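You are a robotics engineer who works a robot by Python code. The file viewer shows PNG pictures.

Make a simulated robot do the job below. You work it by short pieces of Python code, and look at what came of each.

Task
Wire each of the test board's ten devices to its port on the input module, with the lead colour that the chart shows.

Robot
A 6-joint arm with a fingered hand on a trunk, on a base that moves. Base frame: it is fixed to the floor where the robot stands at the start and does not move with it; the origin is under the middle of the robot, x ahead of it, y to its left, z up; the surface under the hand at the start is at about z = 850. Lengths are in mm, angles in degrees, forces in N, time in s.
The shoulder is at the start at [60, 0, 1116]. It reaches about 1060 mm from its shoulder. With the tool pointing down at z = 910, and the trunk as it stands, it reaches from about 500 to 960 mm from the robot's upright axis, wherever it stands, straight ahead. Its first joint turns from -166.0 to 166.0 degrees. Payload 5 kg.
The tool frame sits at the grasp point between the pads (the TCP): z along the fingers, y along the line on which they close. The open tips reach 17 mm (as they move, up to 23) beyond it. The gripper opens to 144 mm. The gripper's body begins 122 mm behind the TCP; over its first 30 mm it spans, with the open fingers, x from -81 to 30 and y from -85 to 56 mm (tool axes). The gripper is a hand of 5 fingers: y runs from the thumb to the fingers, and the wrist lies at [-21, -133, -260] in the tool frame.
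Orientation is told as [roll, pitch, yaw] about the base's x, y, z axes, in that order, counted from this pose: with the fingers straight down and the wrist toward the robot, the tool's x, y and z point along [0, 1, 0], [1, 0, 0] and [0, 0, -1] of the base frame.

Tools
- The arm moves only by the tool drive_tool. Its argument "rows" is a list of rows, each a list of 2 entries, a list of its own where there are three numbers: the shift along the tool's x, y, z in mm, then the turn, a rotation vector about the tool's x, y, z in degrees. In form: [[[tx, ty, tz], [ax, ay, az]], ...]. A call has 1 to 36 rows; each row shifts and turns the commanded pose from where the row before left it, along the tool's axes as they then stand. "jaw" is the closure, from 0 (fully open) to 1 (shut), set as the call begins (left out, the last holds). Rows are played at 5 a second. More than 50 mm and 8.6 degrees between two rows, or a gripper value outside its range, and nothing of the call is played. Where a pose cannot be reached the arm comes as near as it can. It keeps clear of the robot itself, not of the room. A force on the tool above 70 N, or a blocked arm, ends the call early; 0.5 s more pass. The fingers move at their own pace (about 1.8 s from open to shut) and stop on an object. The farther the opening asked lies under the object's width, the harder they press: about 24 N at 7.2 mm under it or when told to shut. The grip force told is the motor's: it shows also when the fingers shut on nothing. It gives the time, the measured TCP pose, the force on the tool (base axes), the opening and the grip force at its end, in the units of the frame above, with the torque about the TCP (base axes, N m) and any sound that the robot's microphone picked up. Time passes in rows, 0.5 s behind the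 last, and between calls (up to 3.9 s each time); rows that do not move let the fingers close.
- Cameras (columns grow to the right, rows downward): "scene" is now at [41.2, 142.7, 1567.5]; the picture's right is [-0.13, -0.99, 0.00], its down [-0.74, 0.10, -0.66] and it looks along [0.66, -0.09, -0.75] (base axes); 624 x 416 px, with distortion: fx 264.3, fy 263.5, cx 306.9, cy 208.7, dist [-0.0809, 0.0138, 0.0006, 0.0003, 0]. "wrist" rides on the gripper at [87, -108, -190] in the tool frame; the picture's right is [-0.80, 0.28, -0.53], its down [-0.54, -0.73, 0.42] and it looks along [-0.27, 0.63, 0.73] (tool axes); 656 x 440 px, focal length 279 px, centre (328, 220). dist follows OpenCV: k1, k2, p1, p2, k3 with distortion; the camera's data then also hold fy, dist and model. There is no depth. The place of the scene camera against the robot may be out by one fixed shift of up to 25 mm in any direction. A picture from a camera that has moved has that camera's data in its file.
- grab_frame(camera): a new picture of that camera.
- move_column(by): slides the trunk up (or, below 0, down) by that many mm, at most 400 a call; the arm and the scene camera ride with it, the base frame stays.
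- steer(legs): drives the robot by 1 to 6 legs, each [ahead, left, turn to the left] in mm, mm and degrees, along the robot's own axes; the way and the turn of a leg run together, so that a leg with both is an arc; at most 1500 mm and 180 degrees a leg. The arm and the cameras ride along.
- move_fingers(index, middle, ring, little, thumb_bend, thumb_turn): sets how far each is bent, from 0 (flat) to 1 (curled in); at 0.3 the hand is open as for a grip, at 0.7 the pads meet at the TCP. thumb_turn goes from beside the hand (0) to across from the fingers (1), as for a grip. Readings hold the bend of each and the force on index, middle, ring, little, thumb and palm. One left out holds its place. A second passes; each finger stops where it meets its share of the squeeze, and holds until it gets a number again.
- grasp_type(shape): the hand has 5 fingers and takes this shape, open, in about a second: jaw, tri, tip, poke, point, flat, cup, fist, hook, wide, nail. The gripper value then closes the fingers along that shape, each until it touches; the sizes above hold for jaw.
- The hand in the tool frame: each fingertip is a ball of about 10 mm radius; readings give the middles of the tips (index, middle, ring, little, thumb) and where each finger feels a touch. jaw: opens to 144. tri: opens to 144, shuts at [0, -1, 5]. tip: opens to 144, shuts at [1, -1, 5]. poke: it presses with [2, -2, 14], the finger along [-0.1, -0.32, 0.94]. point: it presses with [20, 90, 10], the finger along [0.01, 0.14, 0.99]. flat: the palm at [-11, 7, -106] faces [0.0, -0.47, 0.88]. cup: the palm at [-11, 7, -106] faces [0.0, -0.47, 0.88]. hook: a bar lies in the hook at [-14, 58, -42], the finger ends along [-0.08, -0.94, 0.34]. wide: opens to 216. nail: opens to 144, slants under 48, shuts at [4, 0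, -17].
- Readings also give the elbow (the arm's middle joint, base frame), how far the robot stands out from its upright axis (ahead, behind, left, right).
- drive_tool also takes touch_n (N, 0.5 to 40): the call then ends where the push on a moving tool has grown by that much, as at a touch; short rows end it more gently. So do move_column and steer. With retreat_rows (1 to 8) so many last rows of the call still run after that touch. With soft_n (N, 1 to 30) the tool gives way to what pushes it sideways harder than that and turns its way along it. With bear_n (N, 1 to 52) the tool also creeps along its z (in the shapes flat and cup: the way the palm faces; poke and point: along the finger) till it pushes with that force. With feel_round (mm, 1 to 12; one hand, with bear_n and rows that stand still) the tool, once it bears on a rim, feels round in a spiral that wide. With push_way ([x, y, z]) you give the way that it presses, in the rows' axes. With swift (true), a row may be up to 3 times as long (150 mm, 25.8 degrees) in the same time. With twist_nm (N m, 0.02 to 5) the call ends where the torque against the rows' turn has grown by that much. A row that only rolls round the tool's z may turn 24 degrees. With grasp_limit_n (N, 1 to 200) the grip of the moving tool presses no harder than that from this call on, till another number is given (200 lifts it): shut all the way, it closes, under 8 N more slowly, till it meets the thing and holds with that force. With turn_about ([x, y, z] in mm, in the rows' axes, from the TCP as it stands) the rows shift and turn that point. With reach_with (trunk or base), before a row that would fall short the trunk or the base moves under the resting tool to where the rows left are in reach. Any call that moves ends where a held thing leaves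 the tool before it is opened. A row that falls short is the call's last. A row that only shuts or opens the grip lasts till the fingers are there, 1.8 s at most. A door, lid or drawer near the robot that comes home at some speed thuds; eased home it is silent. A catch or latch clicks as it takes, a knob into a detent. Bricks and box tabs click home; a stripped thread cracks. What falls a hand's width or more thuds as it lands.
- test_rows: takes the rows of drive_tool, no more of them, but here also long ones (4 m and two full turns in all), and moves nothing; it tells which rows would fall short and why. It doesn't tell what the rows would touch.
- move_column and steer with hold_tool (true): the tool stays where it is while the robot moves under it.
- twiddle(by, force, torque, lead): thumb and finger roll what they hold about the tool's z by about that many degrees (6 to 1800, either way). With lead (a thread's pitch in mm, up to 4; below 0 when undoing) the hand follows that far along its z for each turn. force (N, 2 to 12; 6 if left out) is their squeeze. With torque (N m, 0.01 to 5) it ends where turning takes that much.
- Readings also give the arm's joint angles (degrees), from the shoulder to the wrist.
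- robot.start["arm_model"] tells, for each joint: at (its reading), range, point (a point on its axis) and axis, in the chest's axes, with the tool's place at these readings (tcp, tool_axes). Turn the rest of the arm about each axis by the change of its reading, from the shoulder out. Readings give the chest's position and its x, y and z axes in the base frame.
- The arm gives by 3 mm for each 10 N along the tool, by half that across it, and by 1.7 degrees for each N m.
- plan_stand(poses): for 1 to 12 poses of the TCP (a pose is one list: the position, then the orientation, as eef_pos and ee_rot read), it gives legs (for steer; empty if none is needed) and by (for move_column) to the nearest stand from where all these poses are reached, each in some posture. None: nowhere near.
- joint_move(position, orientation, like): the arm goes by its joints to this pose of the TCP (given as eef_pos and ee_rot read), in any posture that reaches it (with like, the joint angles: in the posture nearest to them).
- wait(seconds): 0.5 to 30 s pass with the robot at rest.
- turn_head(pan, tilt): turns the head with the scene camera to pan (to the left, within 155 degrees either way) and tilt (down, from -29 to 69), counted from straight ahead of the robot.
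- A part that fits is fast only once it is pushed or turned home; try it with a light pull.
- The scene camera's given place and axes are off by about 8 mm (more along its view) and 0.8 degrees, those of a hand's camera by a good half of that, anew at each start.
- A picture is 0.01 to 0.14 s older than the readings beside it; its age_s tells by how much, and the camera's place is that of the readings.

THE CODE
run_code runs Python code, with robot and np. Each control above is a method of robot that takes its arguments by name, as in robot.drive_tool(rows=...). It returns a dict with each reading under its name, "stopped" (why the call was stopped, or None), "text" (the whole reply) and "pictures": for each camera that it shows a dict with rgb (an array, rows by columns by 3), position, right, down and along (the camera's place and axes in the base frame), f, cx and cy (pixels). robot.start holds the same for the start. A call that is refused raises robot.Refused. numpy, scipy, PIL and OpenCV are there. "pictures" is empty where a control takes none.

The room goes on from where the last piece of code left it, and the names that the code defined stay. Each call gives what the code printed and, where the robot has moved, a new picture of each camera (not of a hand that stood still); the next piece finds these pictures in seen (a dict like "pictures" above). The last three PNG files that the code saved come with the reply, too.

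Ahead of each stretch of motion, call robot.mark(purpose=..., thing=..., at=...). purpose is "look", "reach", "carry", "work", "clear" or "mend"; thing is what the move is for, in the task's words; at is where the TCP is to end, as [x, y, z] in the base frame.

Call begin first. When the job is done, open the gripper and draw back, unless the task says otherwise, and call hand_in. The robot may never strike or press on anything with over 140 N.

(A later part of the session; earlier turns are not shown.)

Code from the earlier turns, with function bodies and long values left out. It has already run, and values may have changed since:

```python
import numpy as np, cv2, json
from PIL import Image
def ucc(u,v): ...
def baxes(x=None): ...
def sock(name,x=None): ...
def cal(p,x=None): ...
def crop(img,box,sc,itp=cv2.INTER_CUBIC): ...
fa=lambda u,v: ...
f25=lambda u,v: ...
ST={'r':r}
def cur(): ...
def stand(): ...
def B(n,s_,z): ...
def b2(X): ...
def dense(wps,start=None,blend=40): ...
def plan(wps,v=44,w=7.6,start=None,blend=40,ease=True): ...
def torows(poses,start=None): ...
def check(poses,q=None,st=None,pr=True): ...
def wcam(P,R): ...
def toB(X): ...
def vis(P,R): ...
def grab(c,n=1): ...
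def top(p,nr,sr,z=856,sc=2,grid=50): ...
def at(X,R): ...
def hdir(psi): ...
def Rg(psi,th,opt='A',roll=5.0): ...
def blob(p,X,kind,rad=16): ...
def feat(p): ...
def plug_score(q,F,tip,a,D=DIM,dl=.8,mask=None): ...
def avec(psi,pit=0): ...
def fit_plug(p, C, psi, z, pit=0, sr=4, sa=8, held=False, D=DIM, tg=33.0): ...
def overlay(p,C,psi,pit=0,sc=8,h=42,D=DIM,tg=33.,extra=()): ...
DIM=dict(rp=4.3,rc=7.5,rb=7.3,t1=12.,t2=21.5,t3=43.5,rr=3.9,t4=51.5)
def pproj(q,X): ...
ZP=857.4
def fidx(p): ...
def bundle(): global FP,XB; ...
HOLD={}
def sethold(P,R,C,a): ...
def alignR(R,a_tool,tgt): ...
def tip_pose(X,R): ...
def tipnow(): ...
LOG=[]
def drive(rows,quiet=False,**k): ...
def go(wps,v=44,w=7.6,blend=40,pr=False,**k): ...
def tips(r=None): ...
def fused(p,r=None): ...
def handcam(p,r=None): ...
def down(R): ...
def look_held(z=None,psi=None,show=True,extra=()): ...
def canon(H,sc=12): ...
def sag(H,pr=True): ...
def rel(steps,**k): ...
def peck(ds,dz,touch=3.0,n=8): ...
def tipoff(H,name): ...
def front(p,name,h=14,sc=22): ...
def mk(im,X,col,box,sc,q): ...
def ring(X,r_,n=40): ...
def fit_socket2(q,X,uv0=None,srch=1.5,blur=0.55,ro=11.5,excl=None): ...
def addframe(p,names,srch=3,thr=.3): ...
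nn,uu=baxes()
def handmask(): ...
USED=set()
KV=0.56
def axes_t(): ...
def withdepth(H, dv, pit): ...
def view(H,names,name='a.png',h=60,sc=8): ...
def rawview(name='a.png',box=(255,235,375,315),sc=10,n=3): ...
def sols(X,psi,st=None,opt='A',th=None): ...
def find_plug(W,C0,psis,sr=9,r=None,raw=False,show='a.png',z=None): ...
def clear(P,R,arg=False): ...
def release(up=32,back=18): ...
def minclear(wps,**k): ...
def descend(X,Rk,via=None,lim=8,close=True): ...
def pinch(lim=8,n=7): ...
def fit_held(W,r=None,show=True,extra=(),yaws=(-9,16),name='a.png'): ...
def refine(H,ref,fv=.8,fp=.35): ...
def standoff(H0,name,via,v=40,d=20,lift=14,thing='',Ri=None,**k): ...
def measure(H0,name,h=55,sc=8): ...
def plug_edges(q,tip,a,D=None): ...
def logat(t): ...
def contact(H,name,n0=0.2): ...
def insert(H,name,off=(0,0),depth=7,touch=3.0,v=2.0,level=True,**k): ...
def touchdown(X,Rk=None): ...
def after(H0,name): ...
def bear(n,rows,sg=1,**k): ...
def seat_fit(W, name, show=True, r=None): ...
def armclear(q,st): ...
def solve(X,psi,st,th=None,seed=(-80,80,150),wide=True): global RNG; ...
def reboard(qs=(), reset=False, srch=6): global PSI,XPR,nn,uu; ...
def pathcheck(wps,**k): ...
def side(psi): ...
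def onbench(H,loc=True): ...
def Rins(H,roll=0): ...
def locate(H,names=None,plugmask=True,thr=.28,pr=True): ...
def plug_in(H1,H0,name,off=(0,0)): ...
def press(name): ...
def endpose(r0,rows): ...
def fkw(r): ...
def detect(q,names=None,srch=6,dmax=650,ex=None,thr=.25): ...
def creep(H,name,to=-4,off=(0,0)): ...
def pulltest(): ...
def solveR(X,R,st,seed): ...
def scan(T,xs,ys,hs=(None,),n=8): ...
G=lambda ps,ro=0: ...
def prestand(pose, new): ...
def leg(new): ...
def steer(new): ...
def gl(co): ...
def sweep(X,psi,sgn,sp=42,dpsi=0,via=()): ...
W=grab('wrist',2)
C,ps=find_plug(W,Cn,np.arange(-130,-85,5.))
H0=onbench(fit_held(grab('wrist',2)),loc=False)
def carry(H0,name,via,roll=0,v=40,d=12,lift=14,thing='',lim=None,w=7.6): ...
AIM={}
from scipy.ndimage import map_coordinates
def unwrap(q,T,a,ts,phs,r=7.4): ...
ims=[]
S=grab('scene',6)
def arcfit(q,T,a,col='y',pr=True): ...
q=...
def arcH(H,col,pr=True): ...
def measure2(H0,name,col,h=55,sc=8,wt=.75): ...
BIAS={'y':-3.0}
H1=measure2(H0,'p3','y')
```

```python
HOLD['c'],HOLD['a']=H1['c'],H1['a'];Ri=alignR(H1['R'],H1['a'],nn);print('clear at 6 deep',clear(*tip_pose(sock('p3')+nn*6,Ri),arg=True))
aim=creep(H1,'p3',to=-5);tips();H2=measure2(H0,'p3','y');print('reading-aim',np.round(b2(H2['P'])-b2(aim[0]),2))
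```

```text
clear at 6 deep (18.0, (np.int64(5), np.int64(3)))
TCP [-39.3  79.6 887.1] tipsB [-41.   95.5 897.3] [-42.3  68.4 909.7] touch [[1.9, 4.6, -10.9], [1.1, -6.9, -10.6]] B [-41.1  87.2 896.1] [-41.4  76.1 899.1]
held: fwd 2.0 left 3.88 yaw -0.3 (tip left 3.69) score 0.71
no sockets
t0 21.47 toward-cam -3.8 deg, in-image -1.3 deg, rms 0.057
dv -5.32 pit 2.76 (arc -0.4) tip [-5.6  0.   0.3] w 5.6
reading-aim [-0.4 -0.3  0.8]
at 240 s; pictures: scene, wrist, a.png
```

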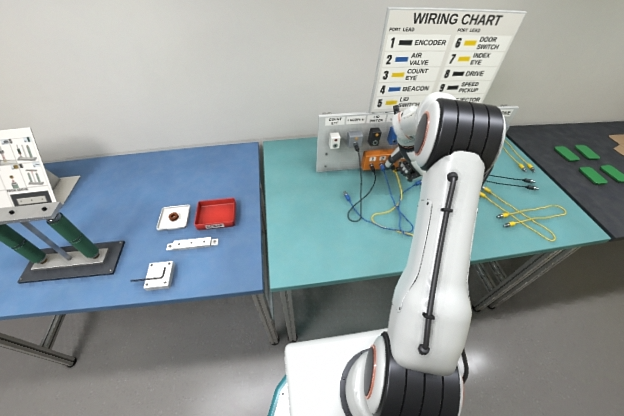

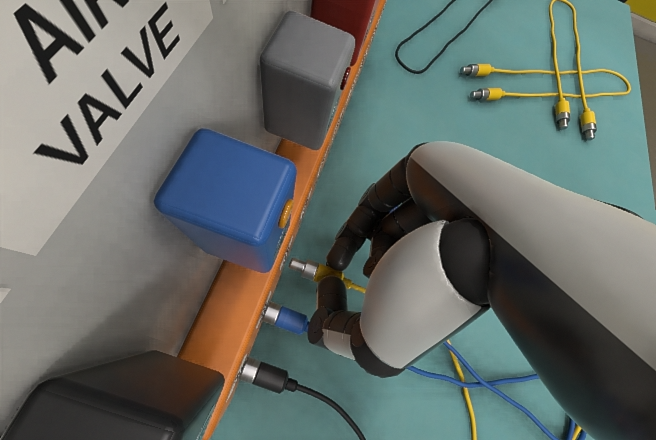

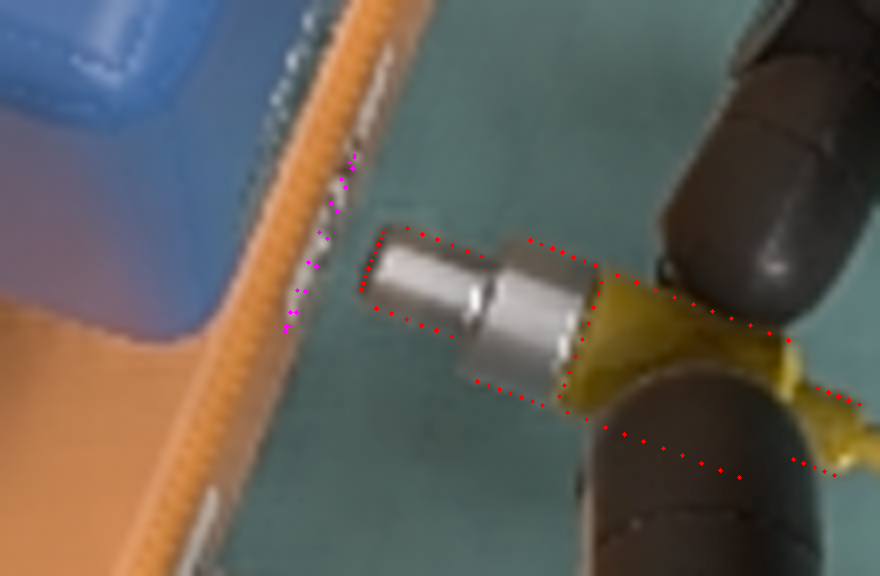

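```python
HOLD['c'],HOLD['a']=H2['c'],H2['a']
r=rel([(1.5,0,0)]*2+[(1.1,0,0)]*6,touch_n=1.8);print('tip',b2(tipnow())-b2(sock('p3')));tips()
W=grab('wrist',2);x=seat_fit(W,'p3');H=fit_held(W,show=False)
```

```text
t 242.0 rot [18.0, 17.5, -86.6] F [-0.3, 0.2, -0.2] Fm None M [0.0, 0.0, 0.01] w 6.2 g 4.3 ff [3.6, 3.5] stop stopped in row 8: the force on the tool changed by as much as was aske []
tip [ 0.4 -0.5 -0. ]
TCP [-33.5  78.6 887.3] tipsB [-33.9  95.2 899.5] [-35.4  67.8 909.1] touch [[2.0, 5.2, -9.5], [2.0, -8.2, -10.6]] B [-34.8  86.4 894.9] [-34.7  74.  900. ]
seat: depth 1.4 nose-left -1.4 shift 0.2 score 0.63
held: fwd 2.1 left 3.96 yaw -1.9 (tip left 2.88) score 0.78
at 242 s; pictures: scene, wrist, a.png
```

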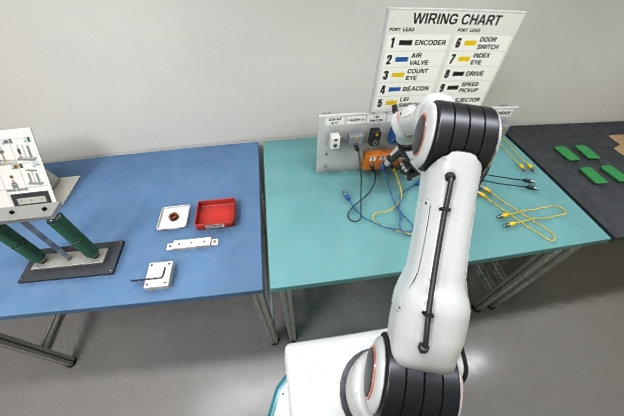

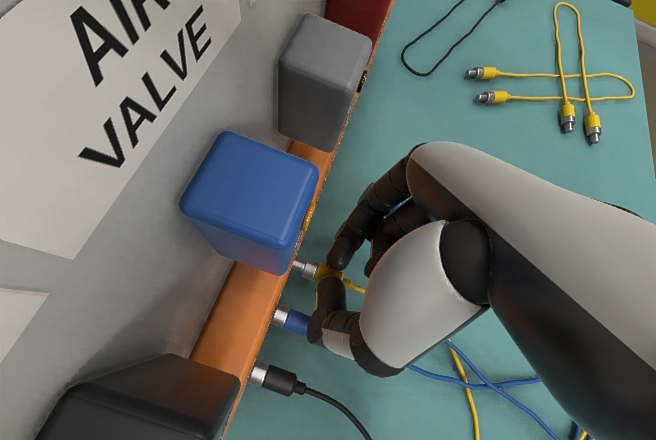

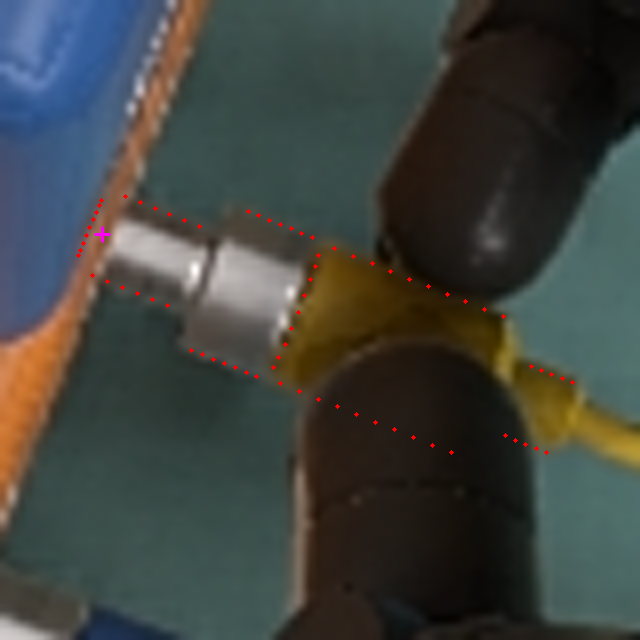

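```python
r=rel([(.6,0,0),(.8,0,0)]+[(1.1,0,0)]*5,touch_n=6,jaw=1.0,grasp_limit_n=16);print('tip',b2(tipnow())-b2(sock('p3')));tips()
W=grab('wrist',2);x=seat_fit(W,'p3');H=fit_held(W,show=False,yaws=(-12,12))
```

```text
t 244.3 rot [18.0, 17.5, -86.6] F [-0.6, -0.9, -0.9] Fm None M [0.01, -0.04, 0.02] w 5.0 g 16.1 ff [14.8, 13.8] stop stopped in row 7: the force on the tool changed by as much as was aske []
tip [ 7.  -0.9 -0.9]
TCP [-26.9  78.3 886.4] tipsB [-26.9  94.9 897.9] [-28.9  67.9 908.9] touch [[2.2, 4.6, -8.8], [0.8, -7.8, -8.5]] B [-27.8  85.4 893.6] [-28.6  73.3 896.7]
seat: depth 6.0 nose-left -0.2 shift 0.0 score 0.58
held: fwd 1.4 left 3.52 yaw -0.7 (tip left 3.10) score 0.62
at 244 s; pictures: scene, wrist, a.png
```

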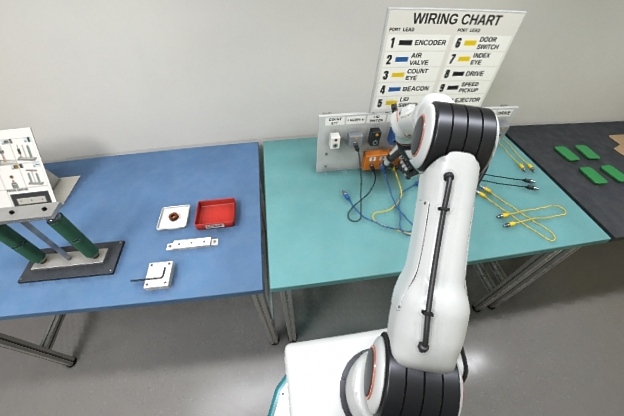

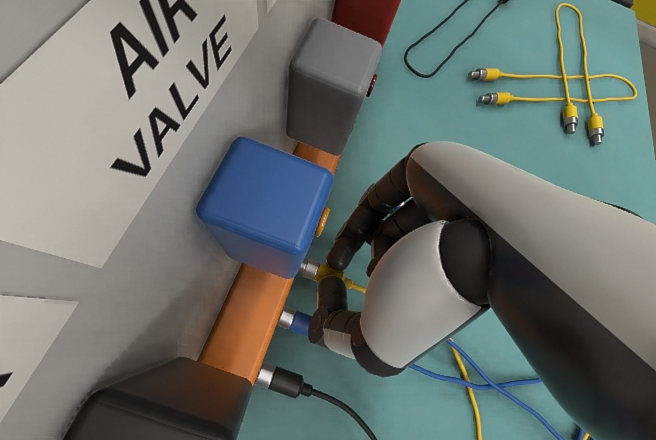

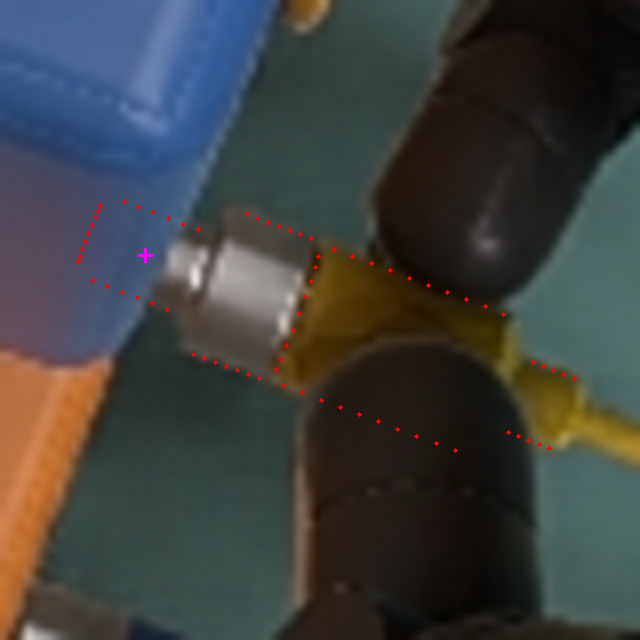

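```python
r=rel([(0,0,0),(0,0,0)]+[(1.8,0,0)]*6,touch_n=22,jaw=1.0,grasp_limit_n=24);print('tip',b2(tipnow())-b2(sock('p3')));tips()
W=grab('wrist',2);x=seat_fit(W,'p3')
```

```text
t 246.3 rot [17.6, 17.7, -87.1] F [-13.8, -4.3, -2.1] Fm None M [0.09, -0.01, -0.24] w 5.1 g 23.9 ff [30.9, 20.8] stop  [('heard', 'snap')]
tip [10.9  1.3 -4.6]
TCP [-23.1  80.1 883. ] tipsB [-19.1  97.2 895.2] [-25.2  71.2 905. ] touch [[11.8, 4.7, -6.9], [6.0, -8.0, -7.8]] B [-14.2  88.1 891.2] [-19.5  75.5 894.2]
seat: depth 6.3 nose-left -0.1 shift 0.9 score 0.38
at 247 s; pictures: scene, wrist, a.png
```

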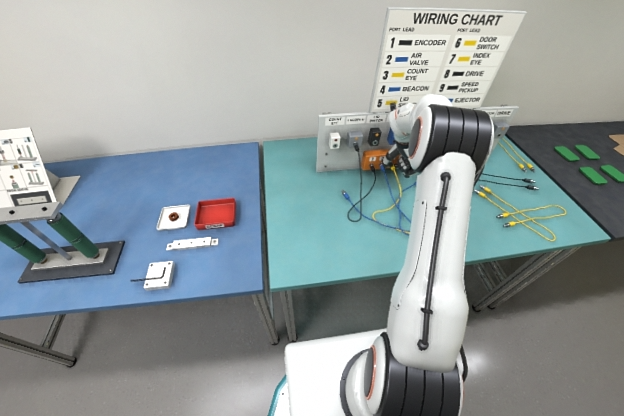

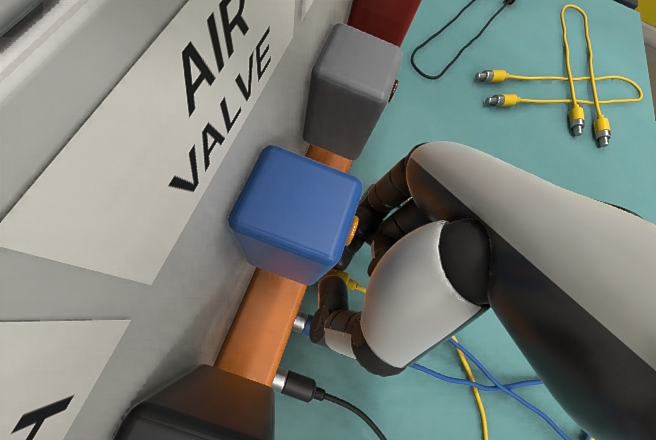

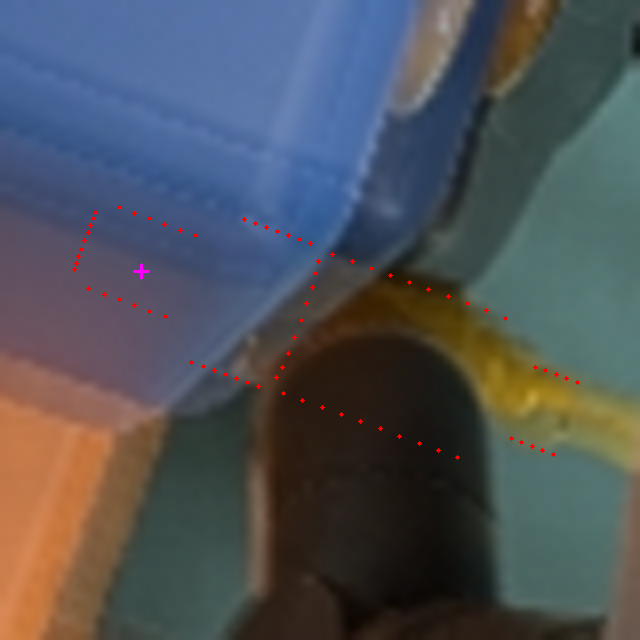

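```python
r=robot.wait(seconds=0.5);ST['r']=r;print(r['text'][:900]);tips()
W=grab('wrist',3);x=seat_fit(W,'p3');print([seat_fit(W,n,show=False) for n in('p1','p2')])
```

```text
time_s: 248.0
eef_pos: [817.5, 283.2, 886.3]
ee_rot: [17.7, 17.5, -86.5]
force: [-4.6, -1.6, -1.6]
mean force: [-5.65, -1.79, -0.31]
moment: [0.03, -0.05, 0.01]
width: 3.8
grip_force: 23.9
shape: nail
bend: [0.74, 1.0, 1.0, 1.0, 0.53, 1.0]
finger forces: [23.8, 0.1, 0.1, 0.1, 22.8, 0.1]
fingertips: [[4.9, 12.1, -15.5], [-12.0, -3.6, -84.3], [-35.5, -6.8, -93.0], [-53.7, -8.1, -99.7], [3.1, -14.6, -17.6]]
touch: [[3.5, 4.9, -9.2], -, -, -, [1.3, -8.3, -9.2]]
joint angles: [20.3, 45.8, 0.0, 75.2, -35.0, 47.3, 82.5]
elbow: [351.4, 430.1, 1335.1]
trunk travel left (down, up): [-525.0, 65.0]
robot x, y, heading: [21.4, 497.2, 5.4]
stands out: [810.0, 319.0, 319.0, 377.0]
chest position: [22.7, 493.6, 1116.4]
chest axes: [[0.9956, 0.0942, -0.0012], [-0.0942, 0.9956, 0.0005], [0.0012, -0.0004, 1.0]]
head pan, tilt: [-7.8, 48.6]
TCP [-18.6  78.9 886.3] tipsB [-19.1  95.4 898.2] [-20.7  70.3 907.6] touch [[3.5, 4.9, -9.2], [1.3, -8.3, -9.2]] B [-18.2  86.6 894.2] [-20.   73.7 897.5]
seat: depth 11.4 nose-left 0.5 shift -0.6 score 0.44
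seat: depth 11.1 nose-left -0.9 shift 0.3 score 0.29
seat: depth 6.1 nose-left 14.4 shift -3.3 score 0.31
[array([11.1, -0.9,  0.3]), array([ 6.1, 14.4, -3.3])]
at 248 s; pictures: scene, wrist, a.png
```

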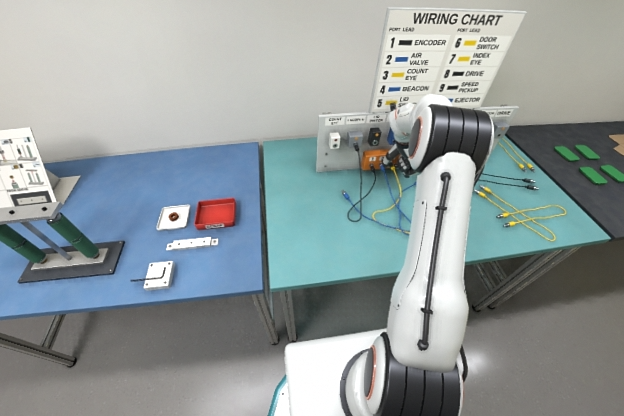

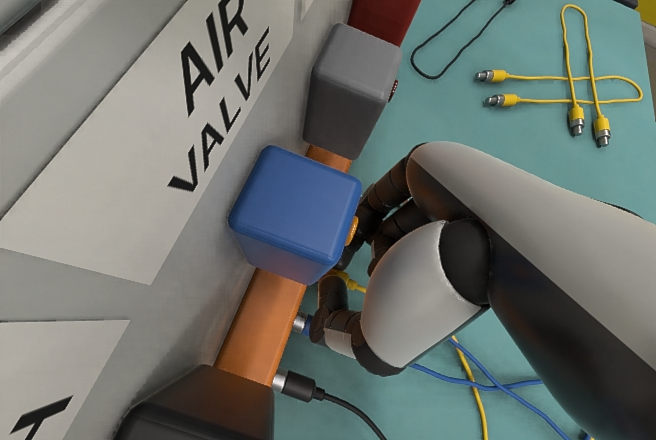

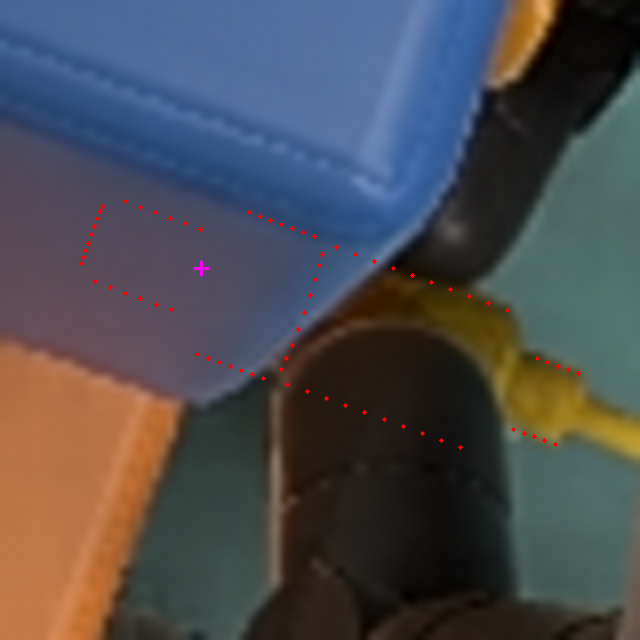

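```python
r=rel([(-2,0,0),(-1.5,0,0),(-1,0,0),(0,0,0),(0,0,0)]);tips();x=seat_fit(grab('wrist',2),'p3');USED.add('p3')
S=grab('scene',3)
Image.fromarray(top(S,(-460,60),(-300,560),sc=1.5)).save('b.png')
```

```text
t 249.0 rot [17.7, 17.5, -86.4] F [4.0, -1.2, -2.2] Fm [3.9, -0.93, -3.09] M [0.01, 0.07, 0.0] w 3.0 g 24.3 ff [24.3, 21.8] stop  []
TCP [-19.8  78.3 884.5] tipsB [-20.3  94.8 896.4] [-20.3  69.4 906.1] touch [[5.8, 5.9, -9.2], [2.0, -7.5, -9.3]] B [-17.3  87.2 892.8] [-20.6  74.  895.8]
seat: depth 9.3 nose-left -2.4 shift 0.5 score 0.49
at 249 s; pictures: scene, wrist, a.png, b.png
```

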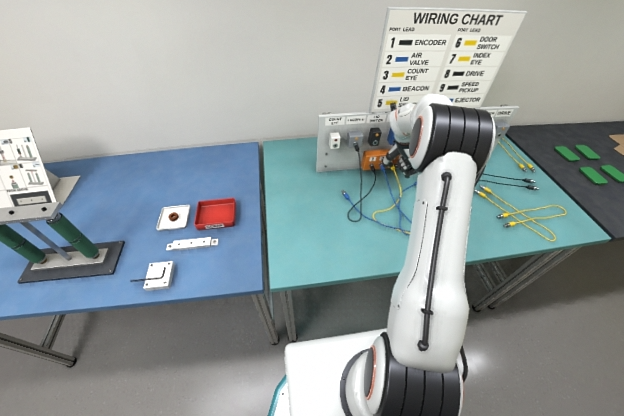

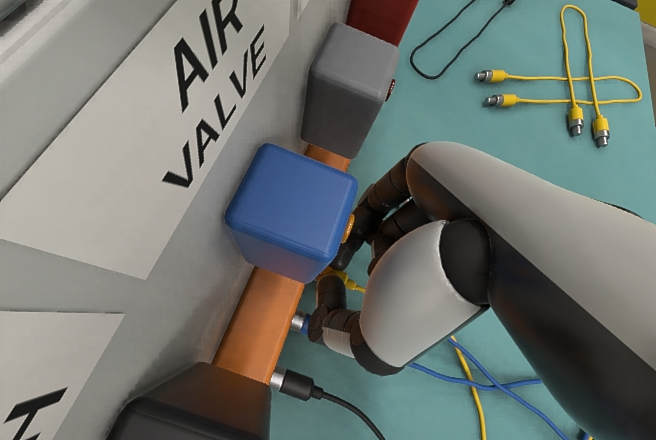

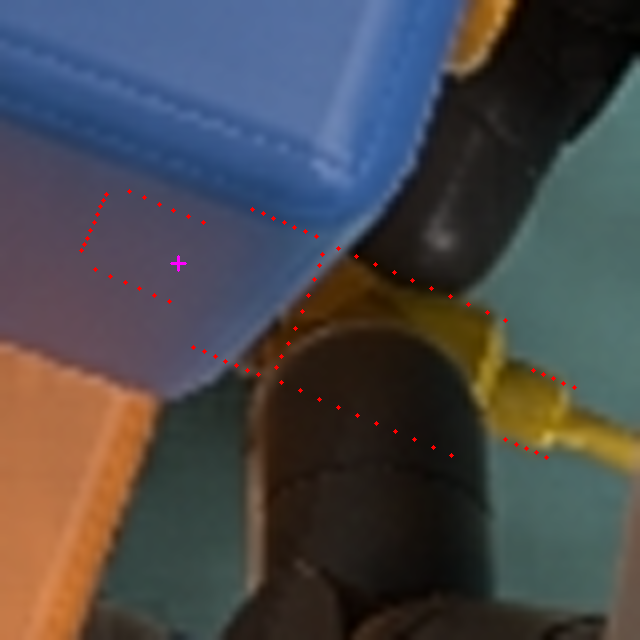

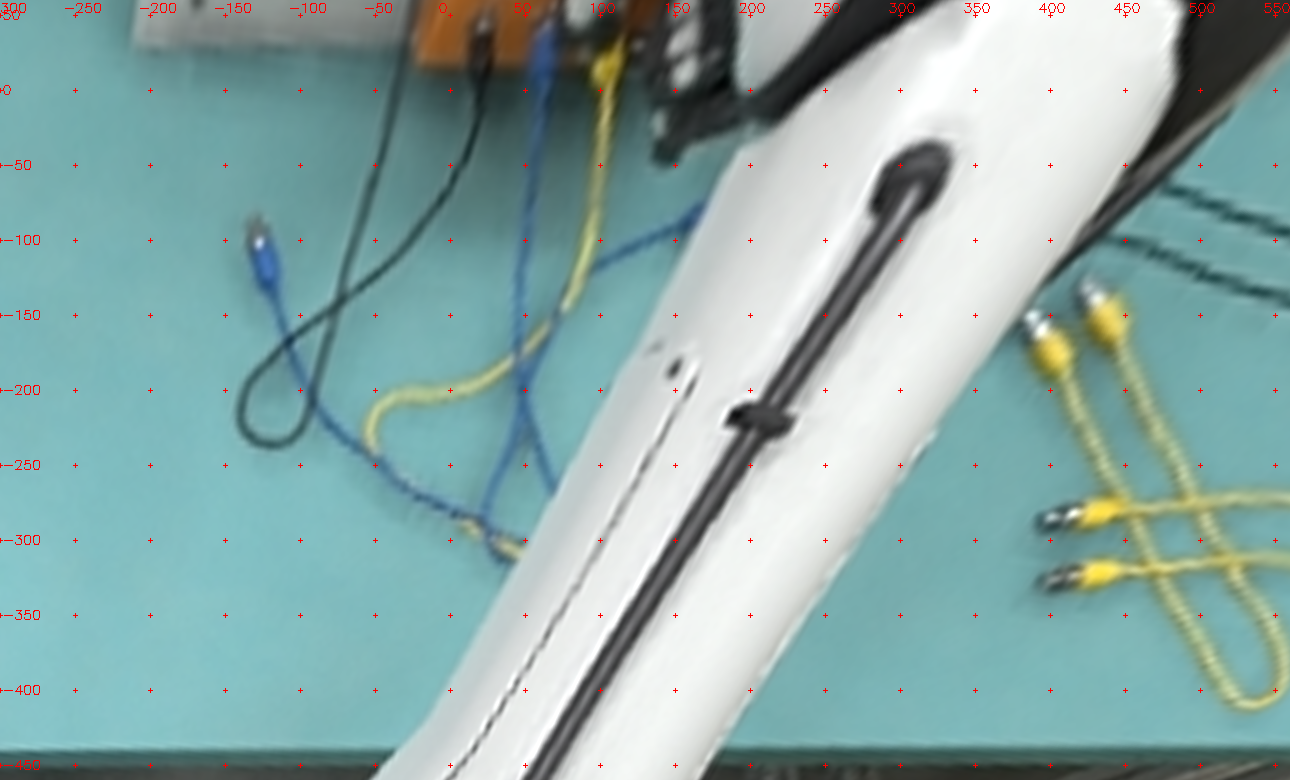

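```python
hov=at(B(-378,146,ZP+45),G(-112));mid=at(B(-150,105,945),G(-20,8))
P,R=cur();print(pathcheck([(P+[0,0,32*.55]-nn*18*.25,R),(P+[0,0,32]-nn*18,R),mid,hov],blend=30))
w0=release()
robot.mark(purpose='reach',thing='other end of the yellow lead',at=hov[0].tolist())
r=go(w0+[mid,hov],blend=30)
W=grab('wrist',2);S=grab('scene',2)
Image.fromarray(top(handcam(W)[0],(-460,-250),(20,300),sc=3,grid=25)).save('b.png')
Image.fromarray(top(S,(-460,60),(-300,560),sc=1.5)).save('c.png')
```

```text
n 18 end q [31.0, 42.0, 88.0, -54.0, 108.0, 157.0] max err 0.0002 min sv 0.29 max dq 12.9 qmin [17.0, 28.0, 77.0, -62.0, 47.0, 81.0] qmax [31.0, 43.0, 101.0, -35.0, 108.0, 157.0]
clear [18, 50, 76, 102, 123, 129, 133, 139, 146, 154, 158, 154, 151, 150, 150, 153, 159, 162]
18.31403577098781
t 255.1 rot [21.8, 0.1, 158.0] F [-0.2, 0.6, -0.3] Fm None M [-0.01, 0.01, 0.0] w 26.5 g 0.0 ff [0.1, 0.1] stop  []
at 255 s; pictures: scene, wrist, b.png, c.png
```

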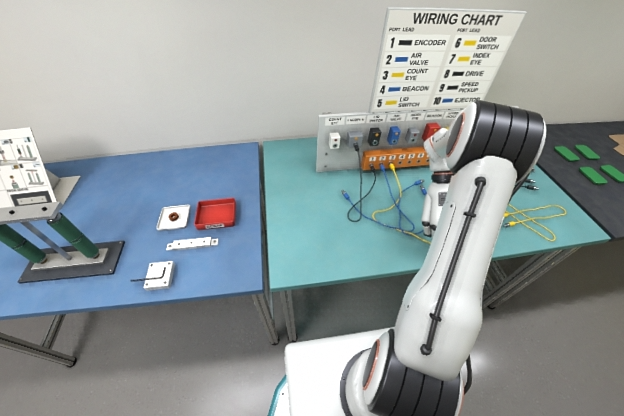

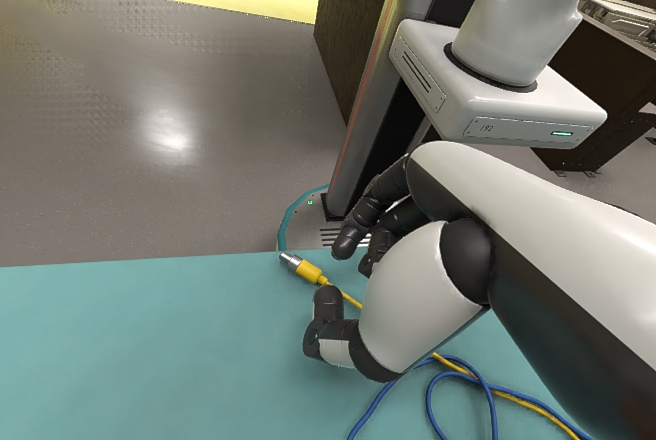

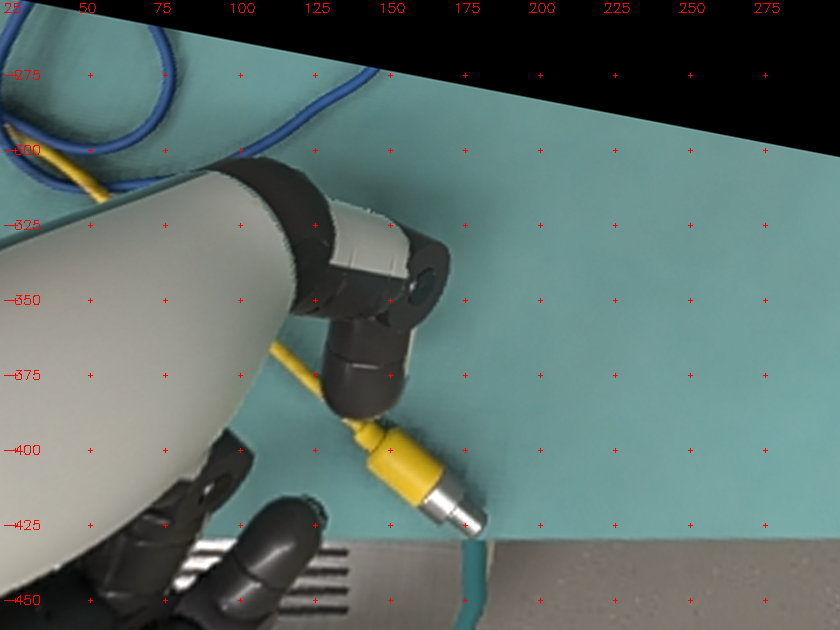

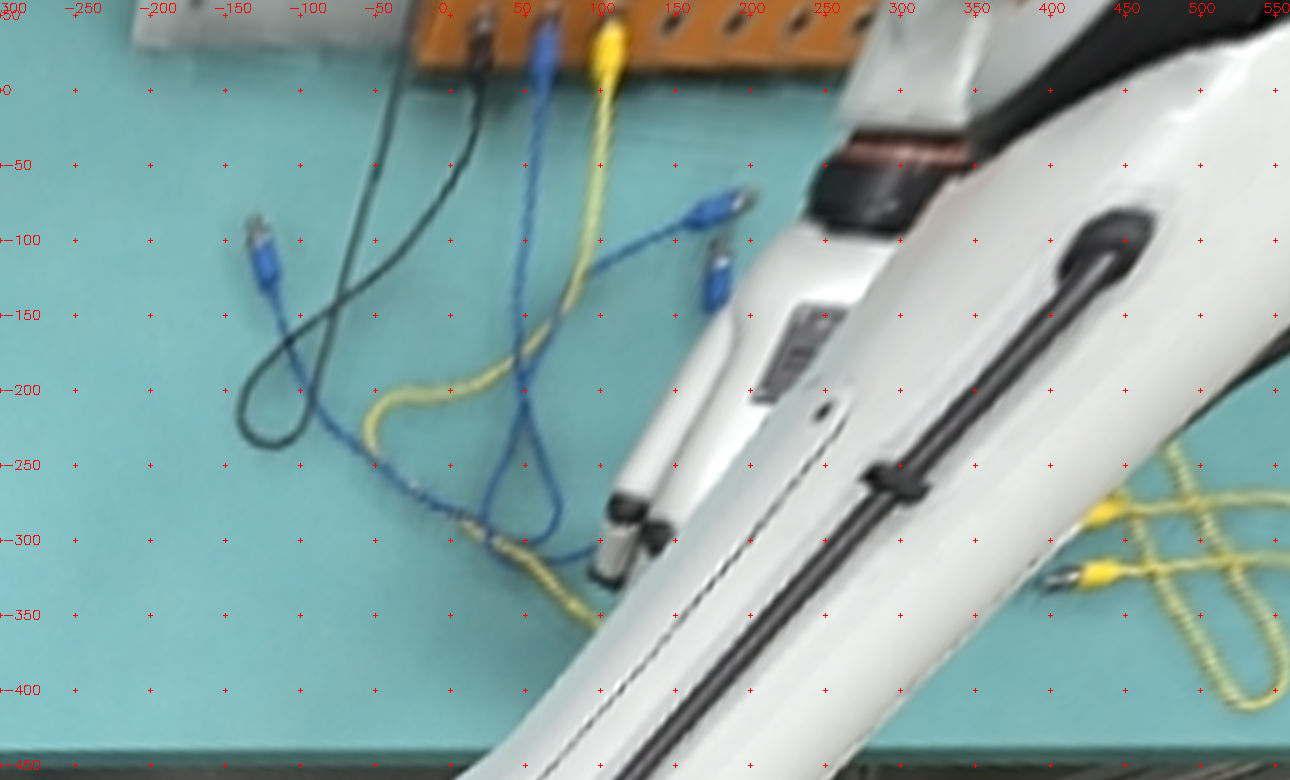

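```python
C,ps=find_plug(W,B(-406,155,ZP),np.arange(-140,-115,4.))
wp=[at(C+[0,0,22],G(ps-3)),at(C+[0,0,5],G(ps-3))]
print(pathcheck(wp,v=16,blend=10))
```

```text
plug [-404.1  154.9  857.4] psi -125.1 score 1.05
n 5 end q [36.0, 48.0, 84.0, -47.0, 108.0, 165.0] max err 0.0001 min sv 0.31 max dq 2.5 qmin [32.0, 42.0, 84.0, -53.0, 108.0, 158.0] qmax [36.0, 48.0, 87.0, -47.0, 110.0, 165.0]
clear [163, 154, 145, 132, 126]
126.13000604334889
at 255 s; pictures: a.png
```

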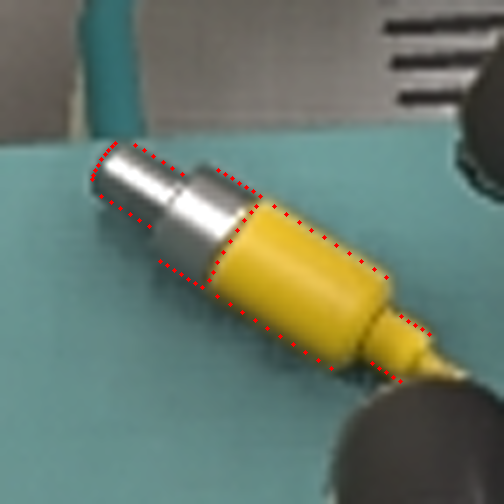

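```python
robot.mark(purpose='reach',thing='other end of the yellow lead',at=at(C,G(ps-3))[0].tolist())
descend(C,G(ps-3),via=wp[:1],close=False);r=pinch(13,7)
H0=onbench(fit_held(grab('wrist',4)),loc=False);arcH(H0,'y')
```

```text
t 257.9 rot [22.3, 0.0, 141.9] F [1.3, 0.0, -0.4] Fm None M [0.02, 0.03, 0.01] w 26.6 g 0.1 ff [0.2, 0.2] stop stopped in row 5: the force on the tool changed by as much as was aske []
TCP [-404.2  156.2  845.1] tipsB [-418.9  137.2  860.9] [-384.6  169.2  861.7] touch [] B
t 260.6 rot [22.3, 0.1, 141.9] F [1.4, -0.6, 3.4] Fm [0.41, 0.32, 2.47] M [-0.02, 0.0, -0.04] w 8.4 g 13.1 ff [10.4, 11.7] stop  []
TCP [-404.5  156.   843.5] tipsB [-411.4  147.1  859.9] [-389.4  164.9  862.7] touch [[3.3, 4.4, -15.9], [2.8, -8.6, -15.4]] B [-405.7  150.8  859.5] [-396.   159.6  858.8]
held: fwd 0.3 left 0.55 yaw 5.3 (tip left 3.60) score 0.68
on bench: dv -0.15 pit -0.35
t0 22.12 toward-cam -5.5 deg, in-image -0.1 deg, rms 0.063
at 261 s; pictures: scene, wrist, a.png
```

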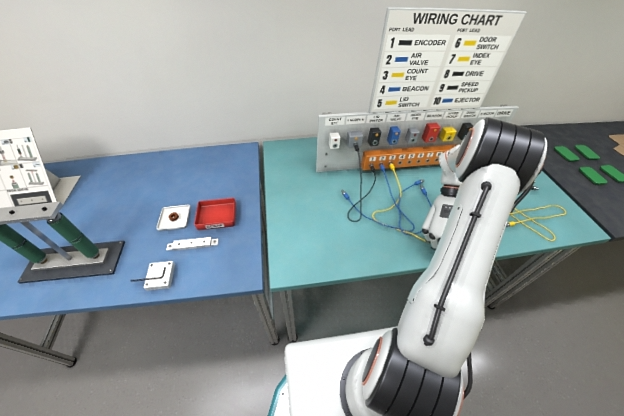

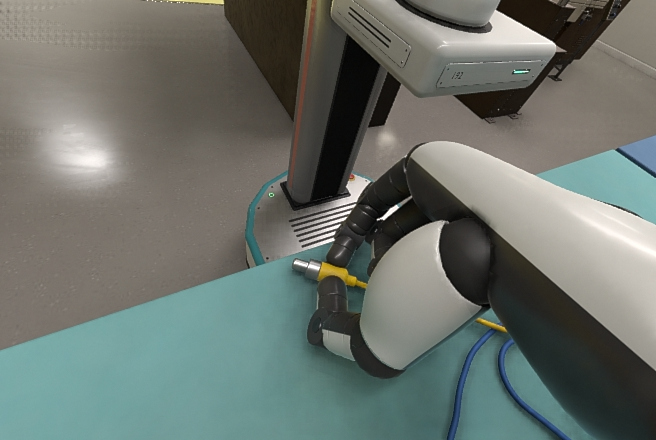

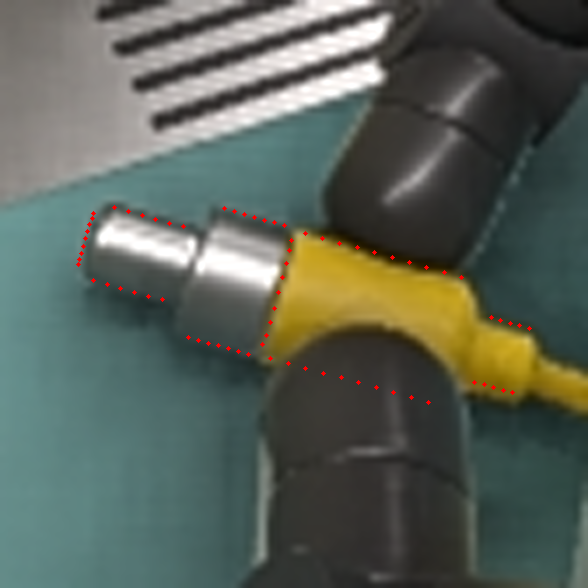

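```python
_m=measure
def carry(H0,name,via,col,roll=0,v=40,d=12,lift=14,thing='',w=7.6,slowlift=True):
    HOLD['c'],HOLD['a']=H0['c'],H0['a'];P,R=cur();Ri=Rins(H0,roll);S_=sock(name)
    wps=([(P+[0,0,lift],R)] if lift else [])+[tip_pose(x[0],x[1]) if isinstance(x,tuple) else tip_pose(x,Ri) for x in via]+[tip_pose(S_-nn*(d+42),Ri),tip_pose(S_-nn*(d+14),Ri)]
    pp=[(P+[0,0,7],R)] if slowlift else []
    pp+=plan(wps,v,w,blend=24,start=pp[-1] if pp else None);pp+=[tip_pose(S_-nn*(d+x),Ri) for x in(7,2.5,0)]
    o=check(pp);assert max(x[1] for x in o)<2e-3,'unreachable';c=min(min(clear(*p),armclear(x[0],stand())) for p,x in zip(pp,o));print('clearance %.1f'%c);assert c>3
    robot.mark(purpose='carry',thing=thing,at=pp[-1][0].tolist());rows=torows(pp)
    while rows:
        r=drive(rows[:36]);rows=rows[36:]
        if r['stopped']: break
    AIM['p']=pp[-1];tips();H1=measure2(H0,name,col);print('reading-aim',np.round(b2(cur()[0])-b2(pp[-1][0]),2));return H1
H1=carry(H0,'d1',[(B(-365,130,905),G(-100)),(B(-255,10,975),G(-48)),(B(-135,-140,1003),G(-5))],'y',thing='yellow lead to COUNT EYE')
```

```text
n 24 end q [-9.0, 31.0, 90.0, -69.0, 70.0, 119.0] max err 0.0001 min sv 0.31 max dq 7.1 qmin [-10.0, 16.0, 84.0, -70.0, 68.0, 119.0] qmax [36.0, 48.0, 113.0, -48.0, 109.0, 165.0]
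clearance 33.3
t 266.3 rot [22.5, 0.0, -89.8] F [0.3, 0.2, 0.4] Fm None M [-0.01, 0.0, 0.05] w 7.4 g 5.6 ff [5.6, 5.7] stop  []
TCP [ -46.6 -150.1  985.5] tipsB [ -49.1 -137.7 1001.2] [ -48.9 -166.7 1002.9] touch [[3.3, 4.8, -14.1], [3.4, -8.8, -14.8]] B [ -49.4 -145.5  999.8] [ -48.4 -159.1 1000.5]
held: fwd 0.4 left 1.74 yaw 4.2 (tip left 4.16) score 0.68
no sockets
t0 22.12 toward-cam -5.5 deg, in-image -0.1 deg, rms 0.063
t0 22.24 toward-cam 0.8 deg, in-image 0.9 deg, rms 0.046
dv -1.85 pit 3.16 (arc +5.0) tip [-13.8  -0.   -0. ] w 7.4
reading-aim [-2.9  0.9 -1.2]
at 266 s; pictures: scene, wrist, a.png
```

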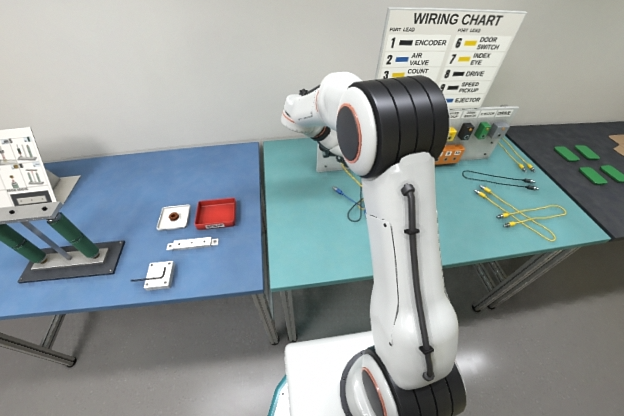

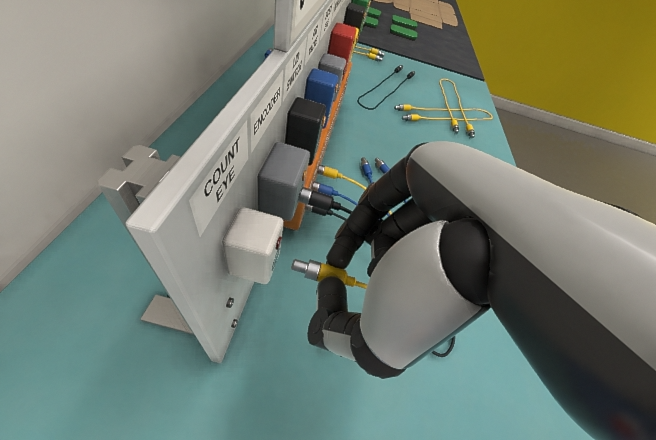

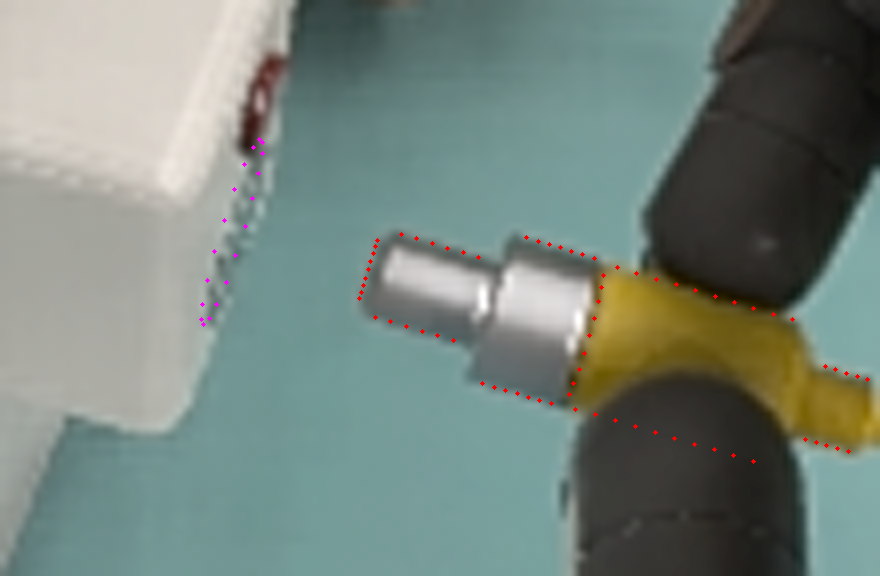

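```python
for nm in('p1','p2','p3','d2'): print(nm,end=' ');seat_fit(H1['W'],nm)
Image.fromarray(crop(H1['W']['rgb'],(285,155,375,225),12)).save('b.png')
```

```text
p1 seat: depth -1.1 nose-left 9.4 shift -4.1 score 0.38
p2 seat: depth 11.3 nose-left -3.9 shift 1.4 score 0.41
p3 seat: depth 9.3 nose-left -3.8 shift 2.0 score 0.66
d2 seat: depth 11.1 nose-left -2.3 shift -0.4 score 0.37
at 266 s; pictures: a.png, b.png
```

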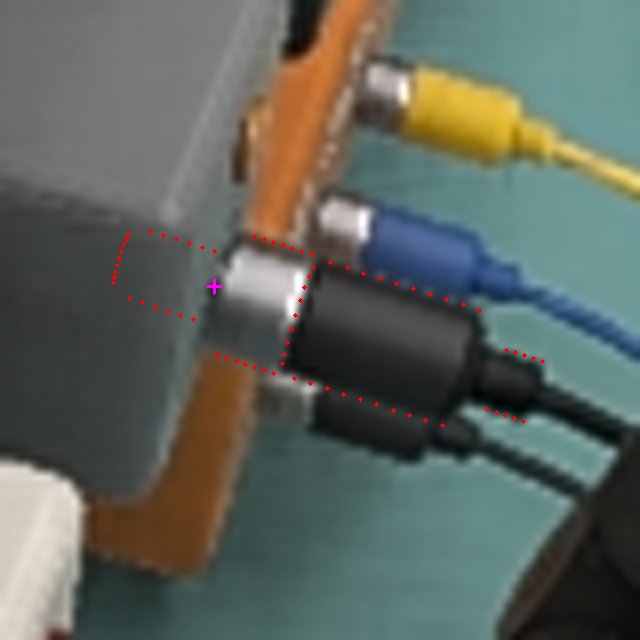

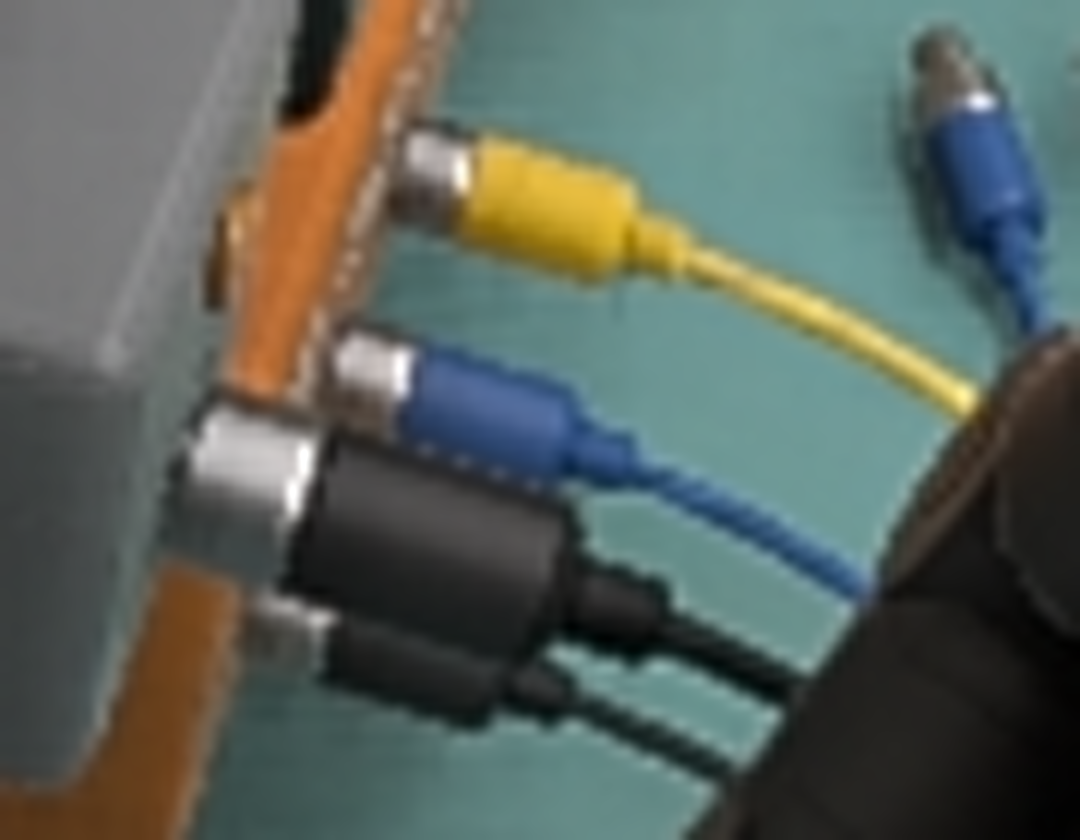

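```python
aim=creep(H1,'d1',to=-5.5);tips();H2=measure2(H0,'d1','y');print('reading-aim',np.round(b2(H2['P'])-b2(aim[0]),2))
for nm in('p2','p3','d2'): print(nm,end=' ');seat_fit(H2['W'],nm,show=False)
```

```text
TCP [ -38.1 -153.4  989.7] tipsB [ -39.8 -140.9 1005.4] [ -39.1 -169.9 1007.3] touch [[4.3, 4.8, -14.6], [2.7, -7.9, -14.7]] B [ -39.3 -148.7 1004.9] [ -39.5 -161.4 1004.5]
held: fwd 0.2 left 1.82 yaw 4.2 (tip left 4.21) score 0.68
no sockets
t0 22.16 toward-cam 3.1 deg, in-image 0.2 deg, rms 0.074
dv -1.97 pit 4.75 (arc +7.4) tip [-5.8 -2.8  2.2] w 7.4
reading-aim [-0.2 -2.4  1.3]
p2 seat: depth 11.3 nose-left -2.0 shift 0.4 score 0.43
p3 seat: depth 0.7 nose-left -7.7 shift 4.3 score 0.67
d2 seat: depth 11.1 nose-left -2.6 shift 0.0 score 0.33
at 268 s; pictures: scene, wrist, a.png
```

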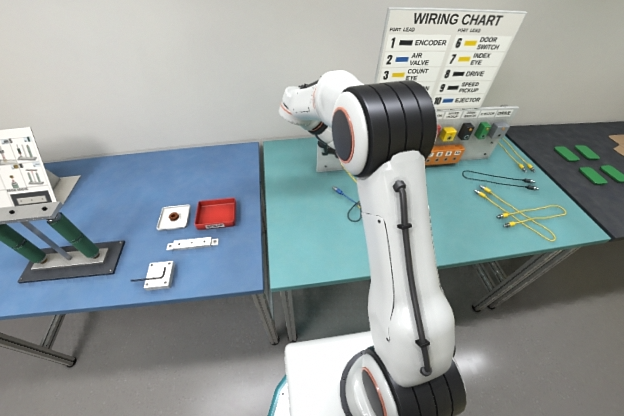

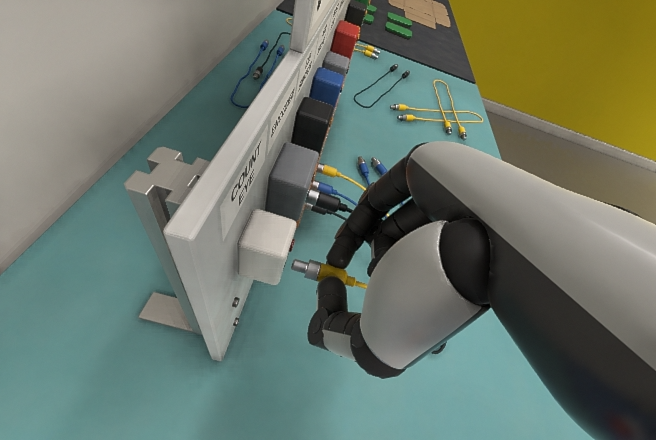

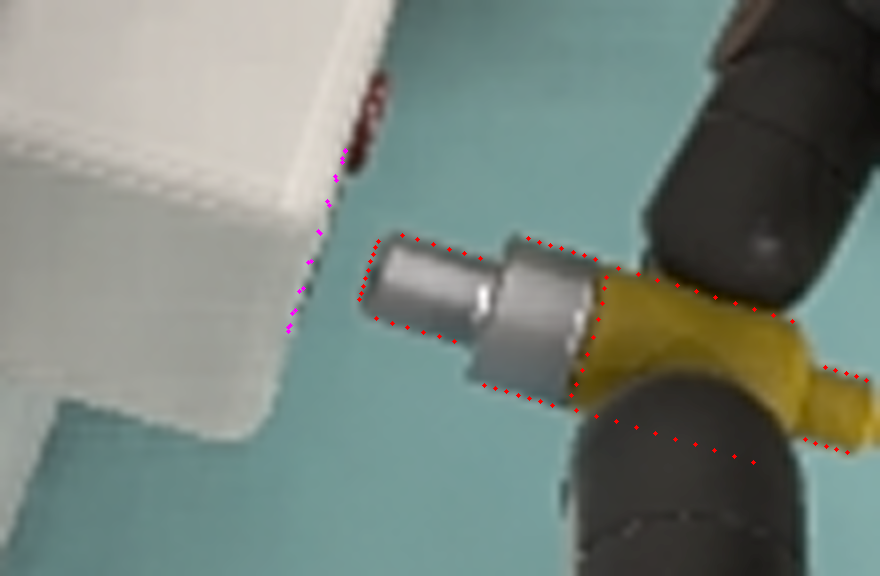

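```python
W=grab('wrist',5)
Image.fromarray(np.hstack([crop(H1['W']['rgb'],(305,155,365,215),10),crop(W['rgb'],(305,155,365,215),10)])).save('b.png')
seat_fit(W,'p3')
```

```text
seat: depth 9.7 nose-left -3.3 shift 2.0 score 0.66
at 268 s; pictures: b.png, a.png
```

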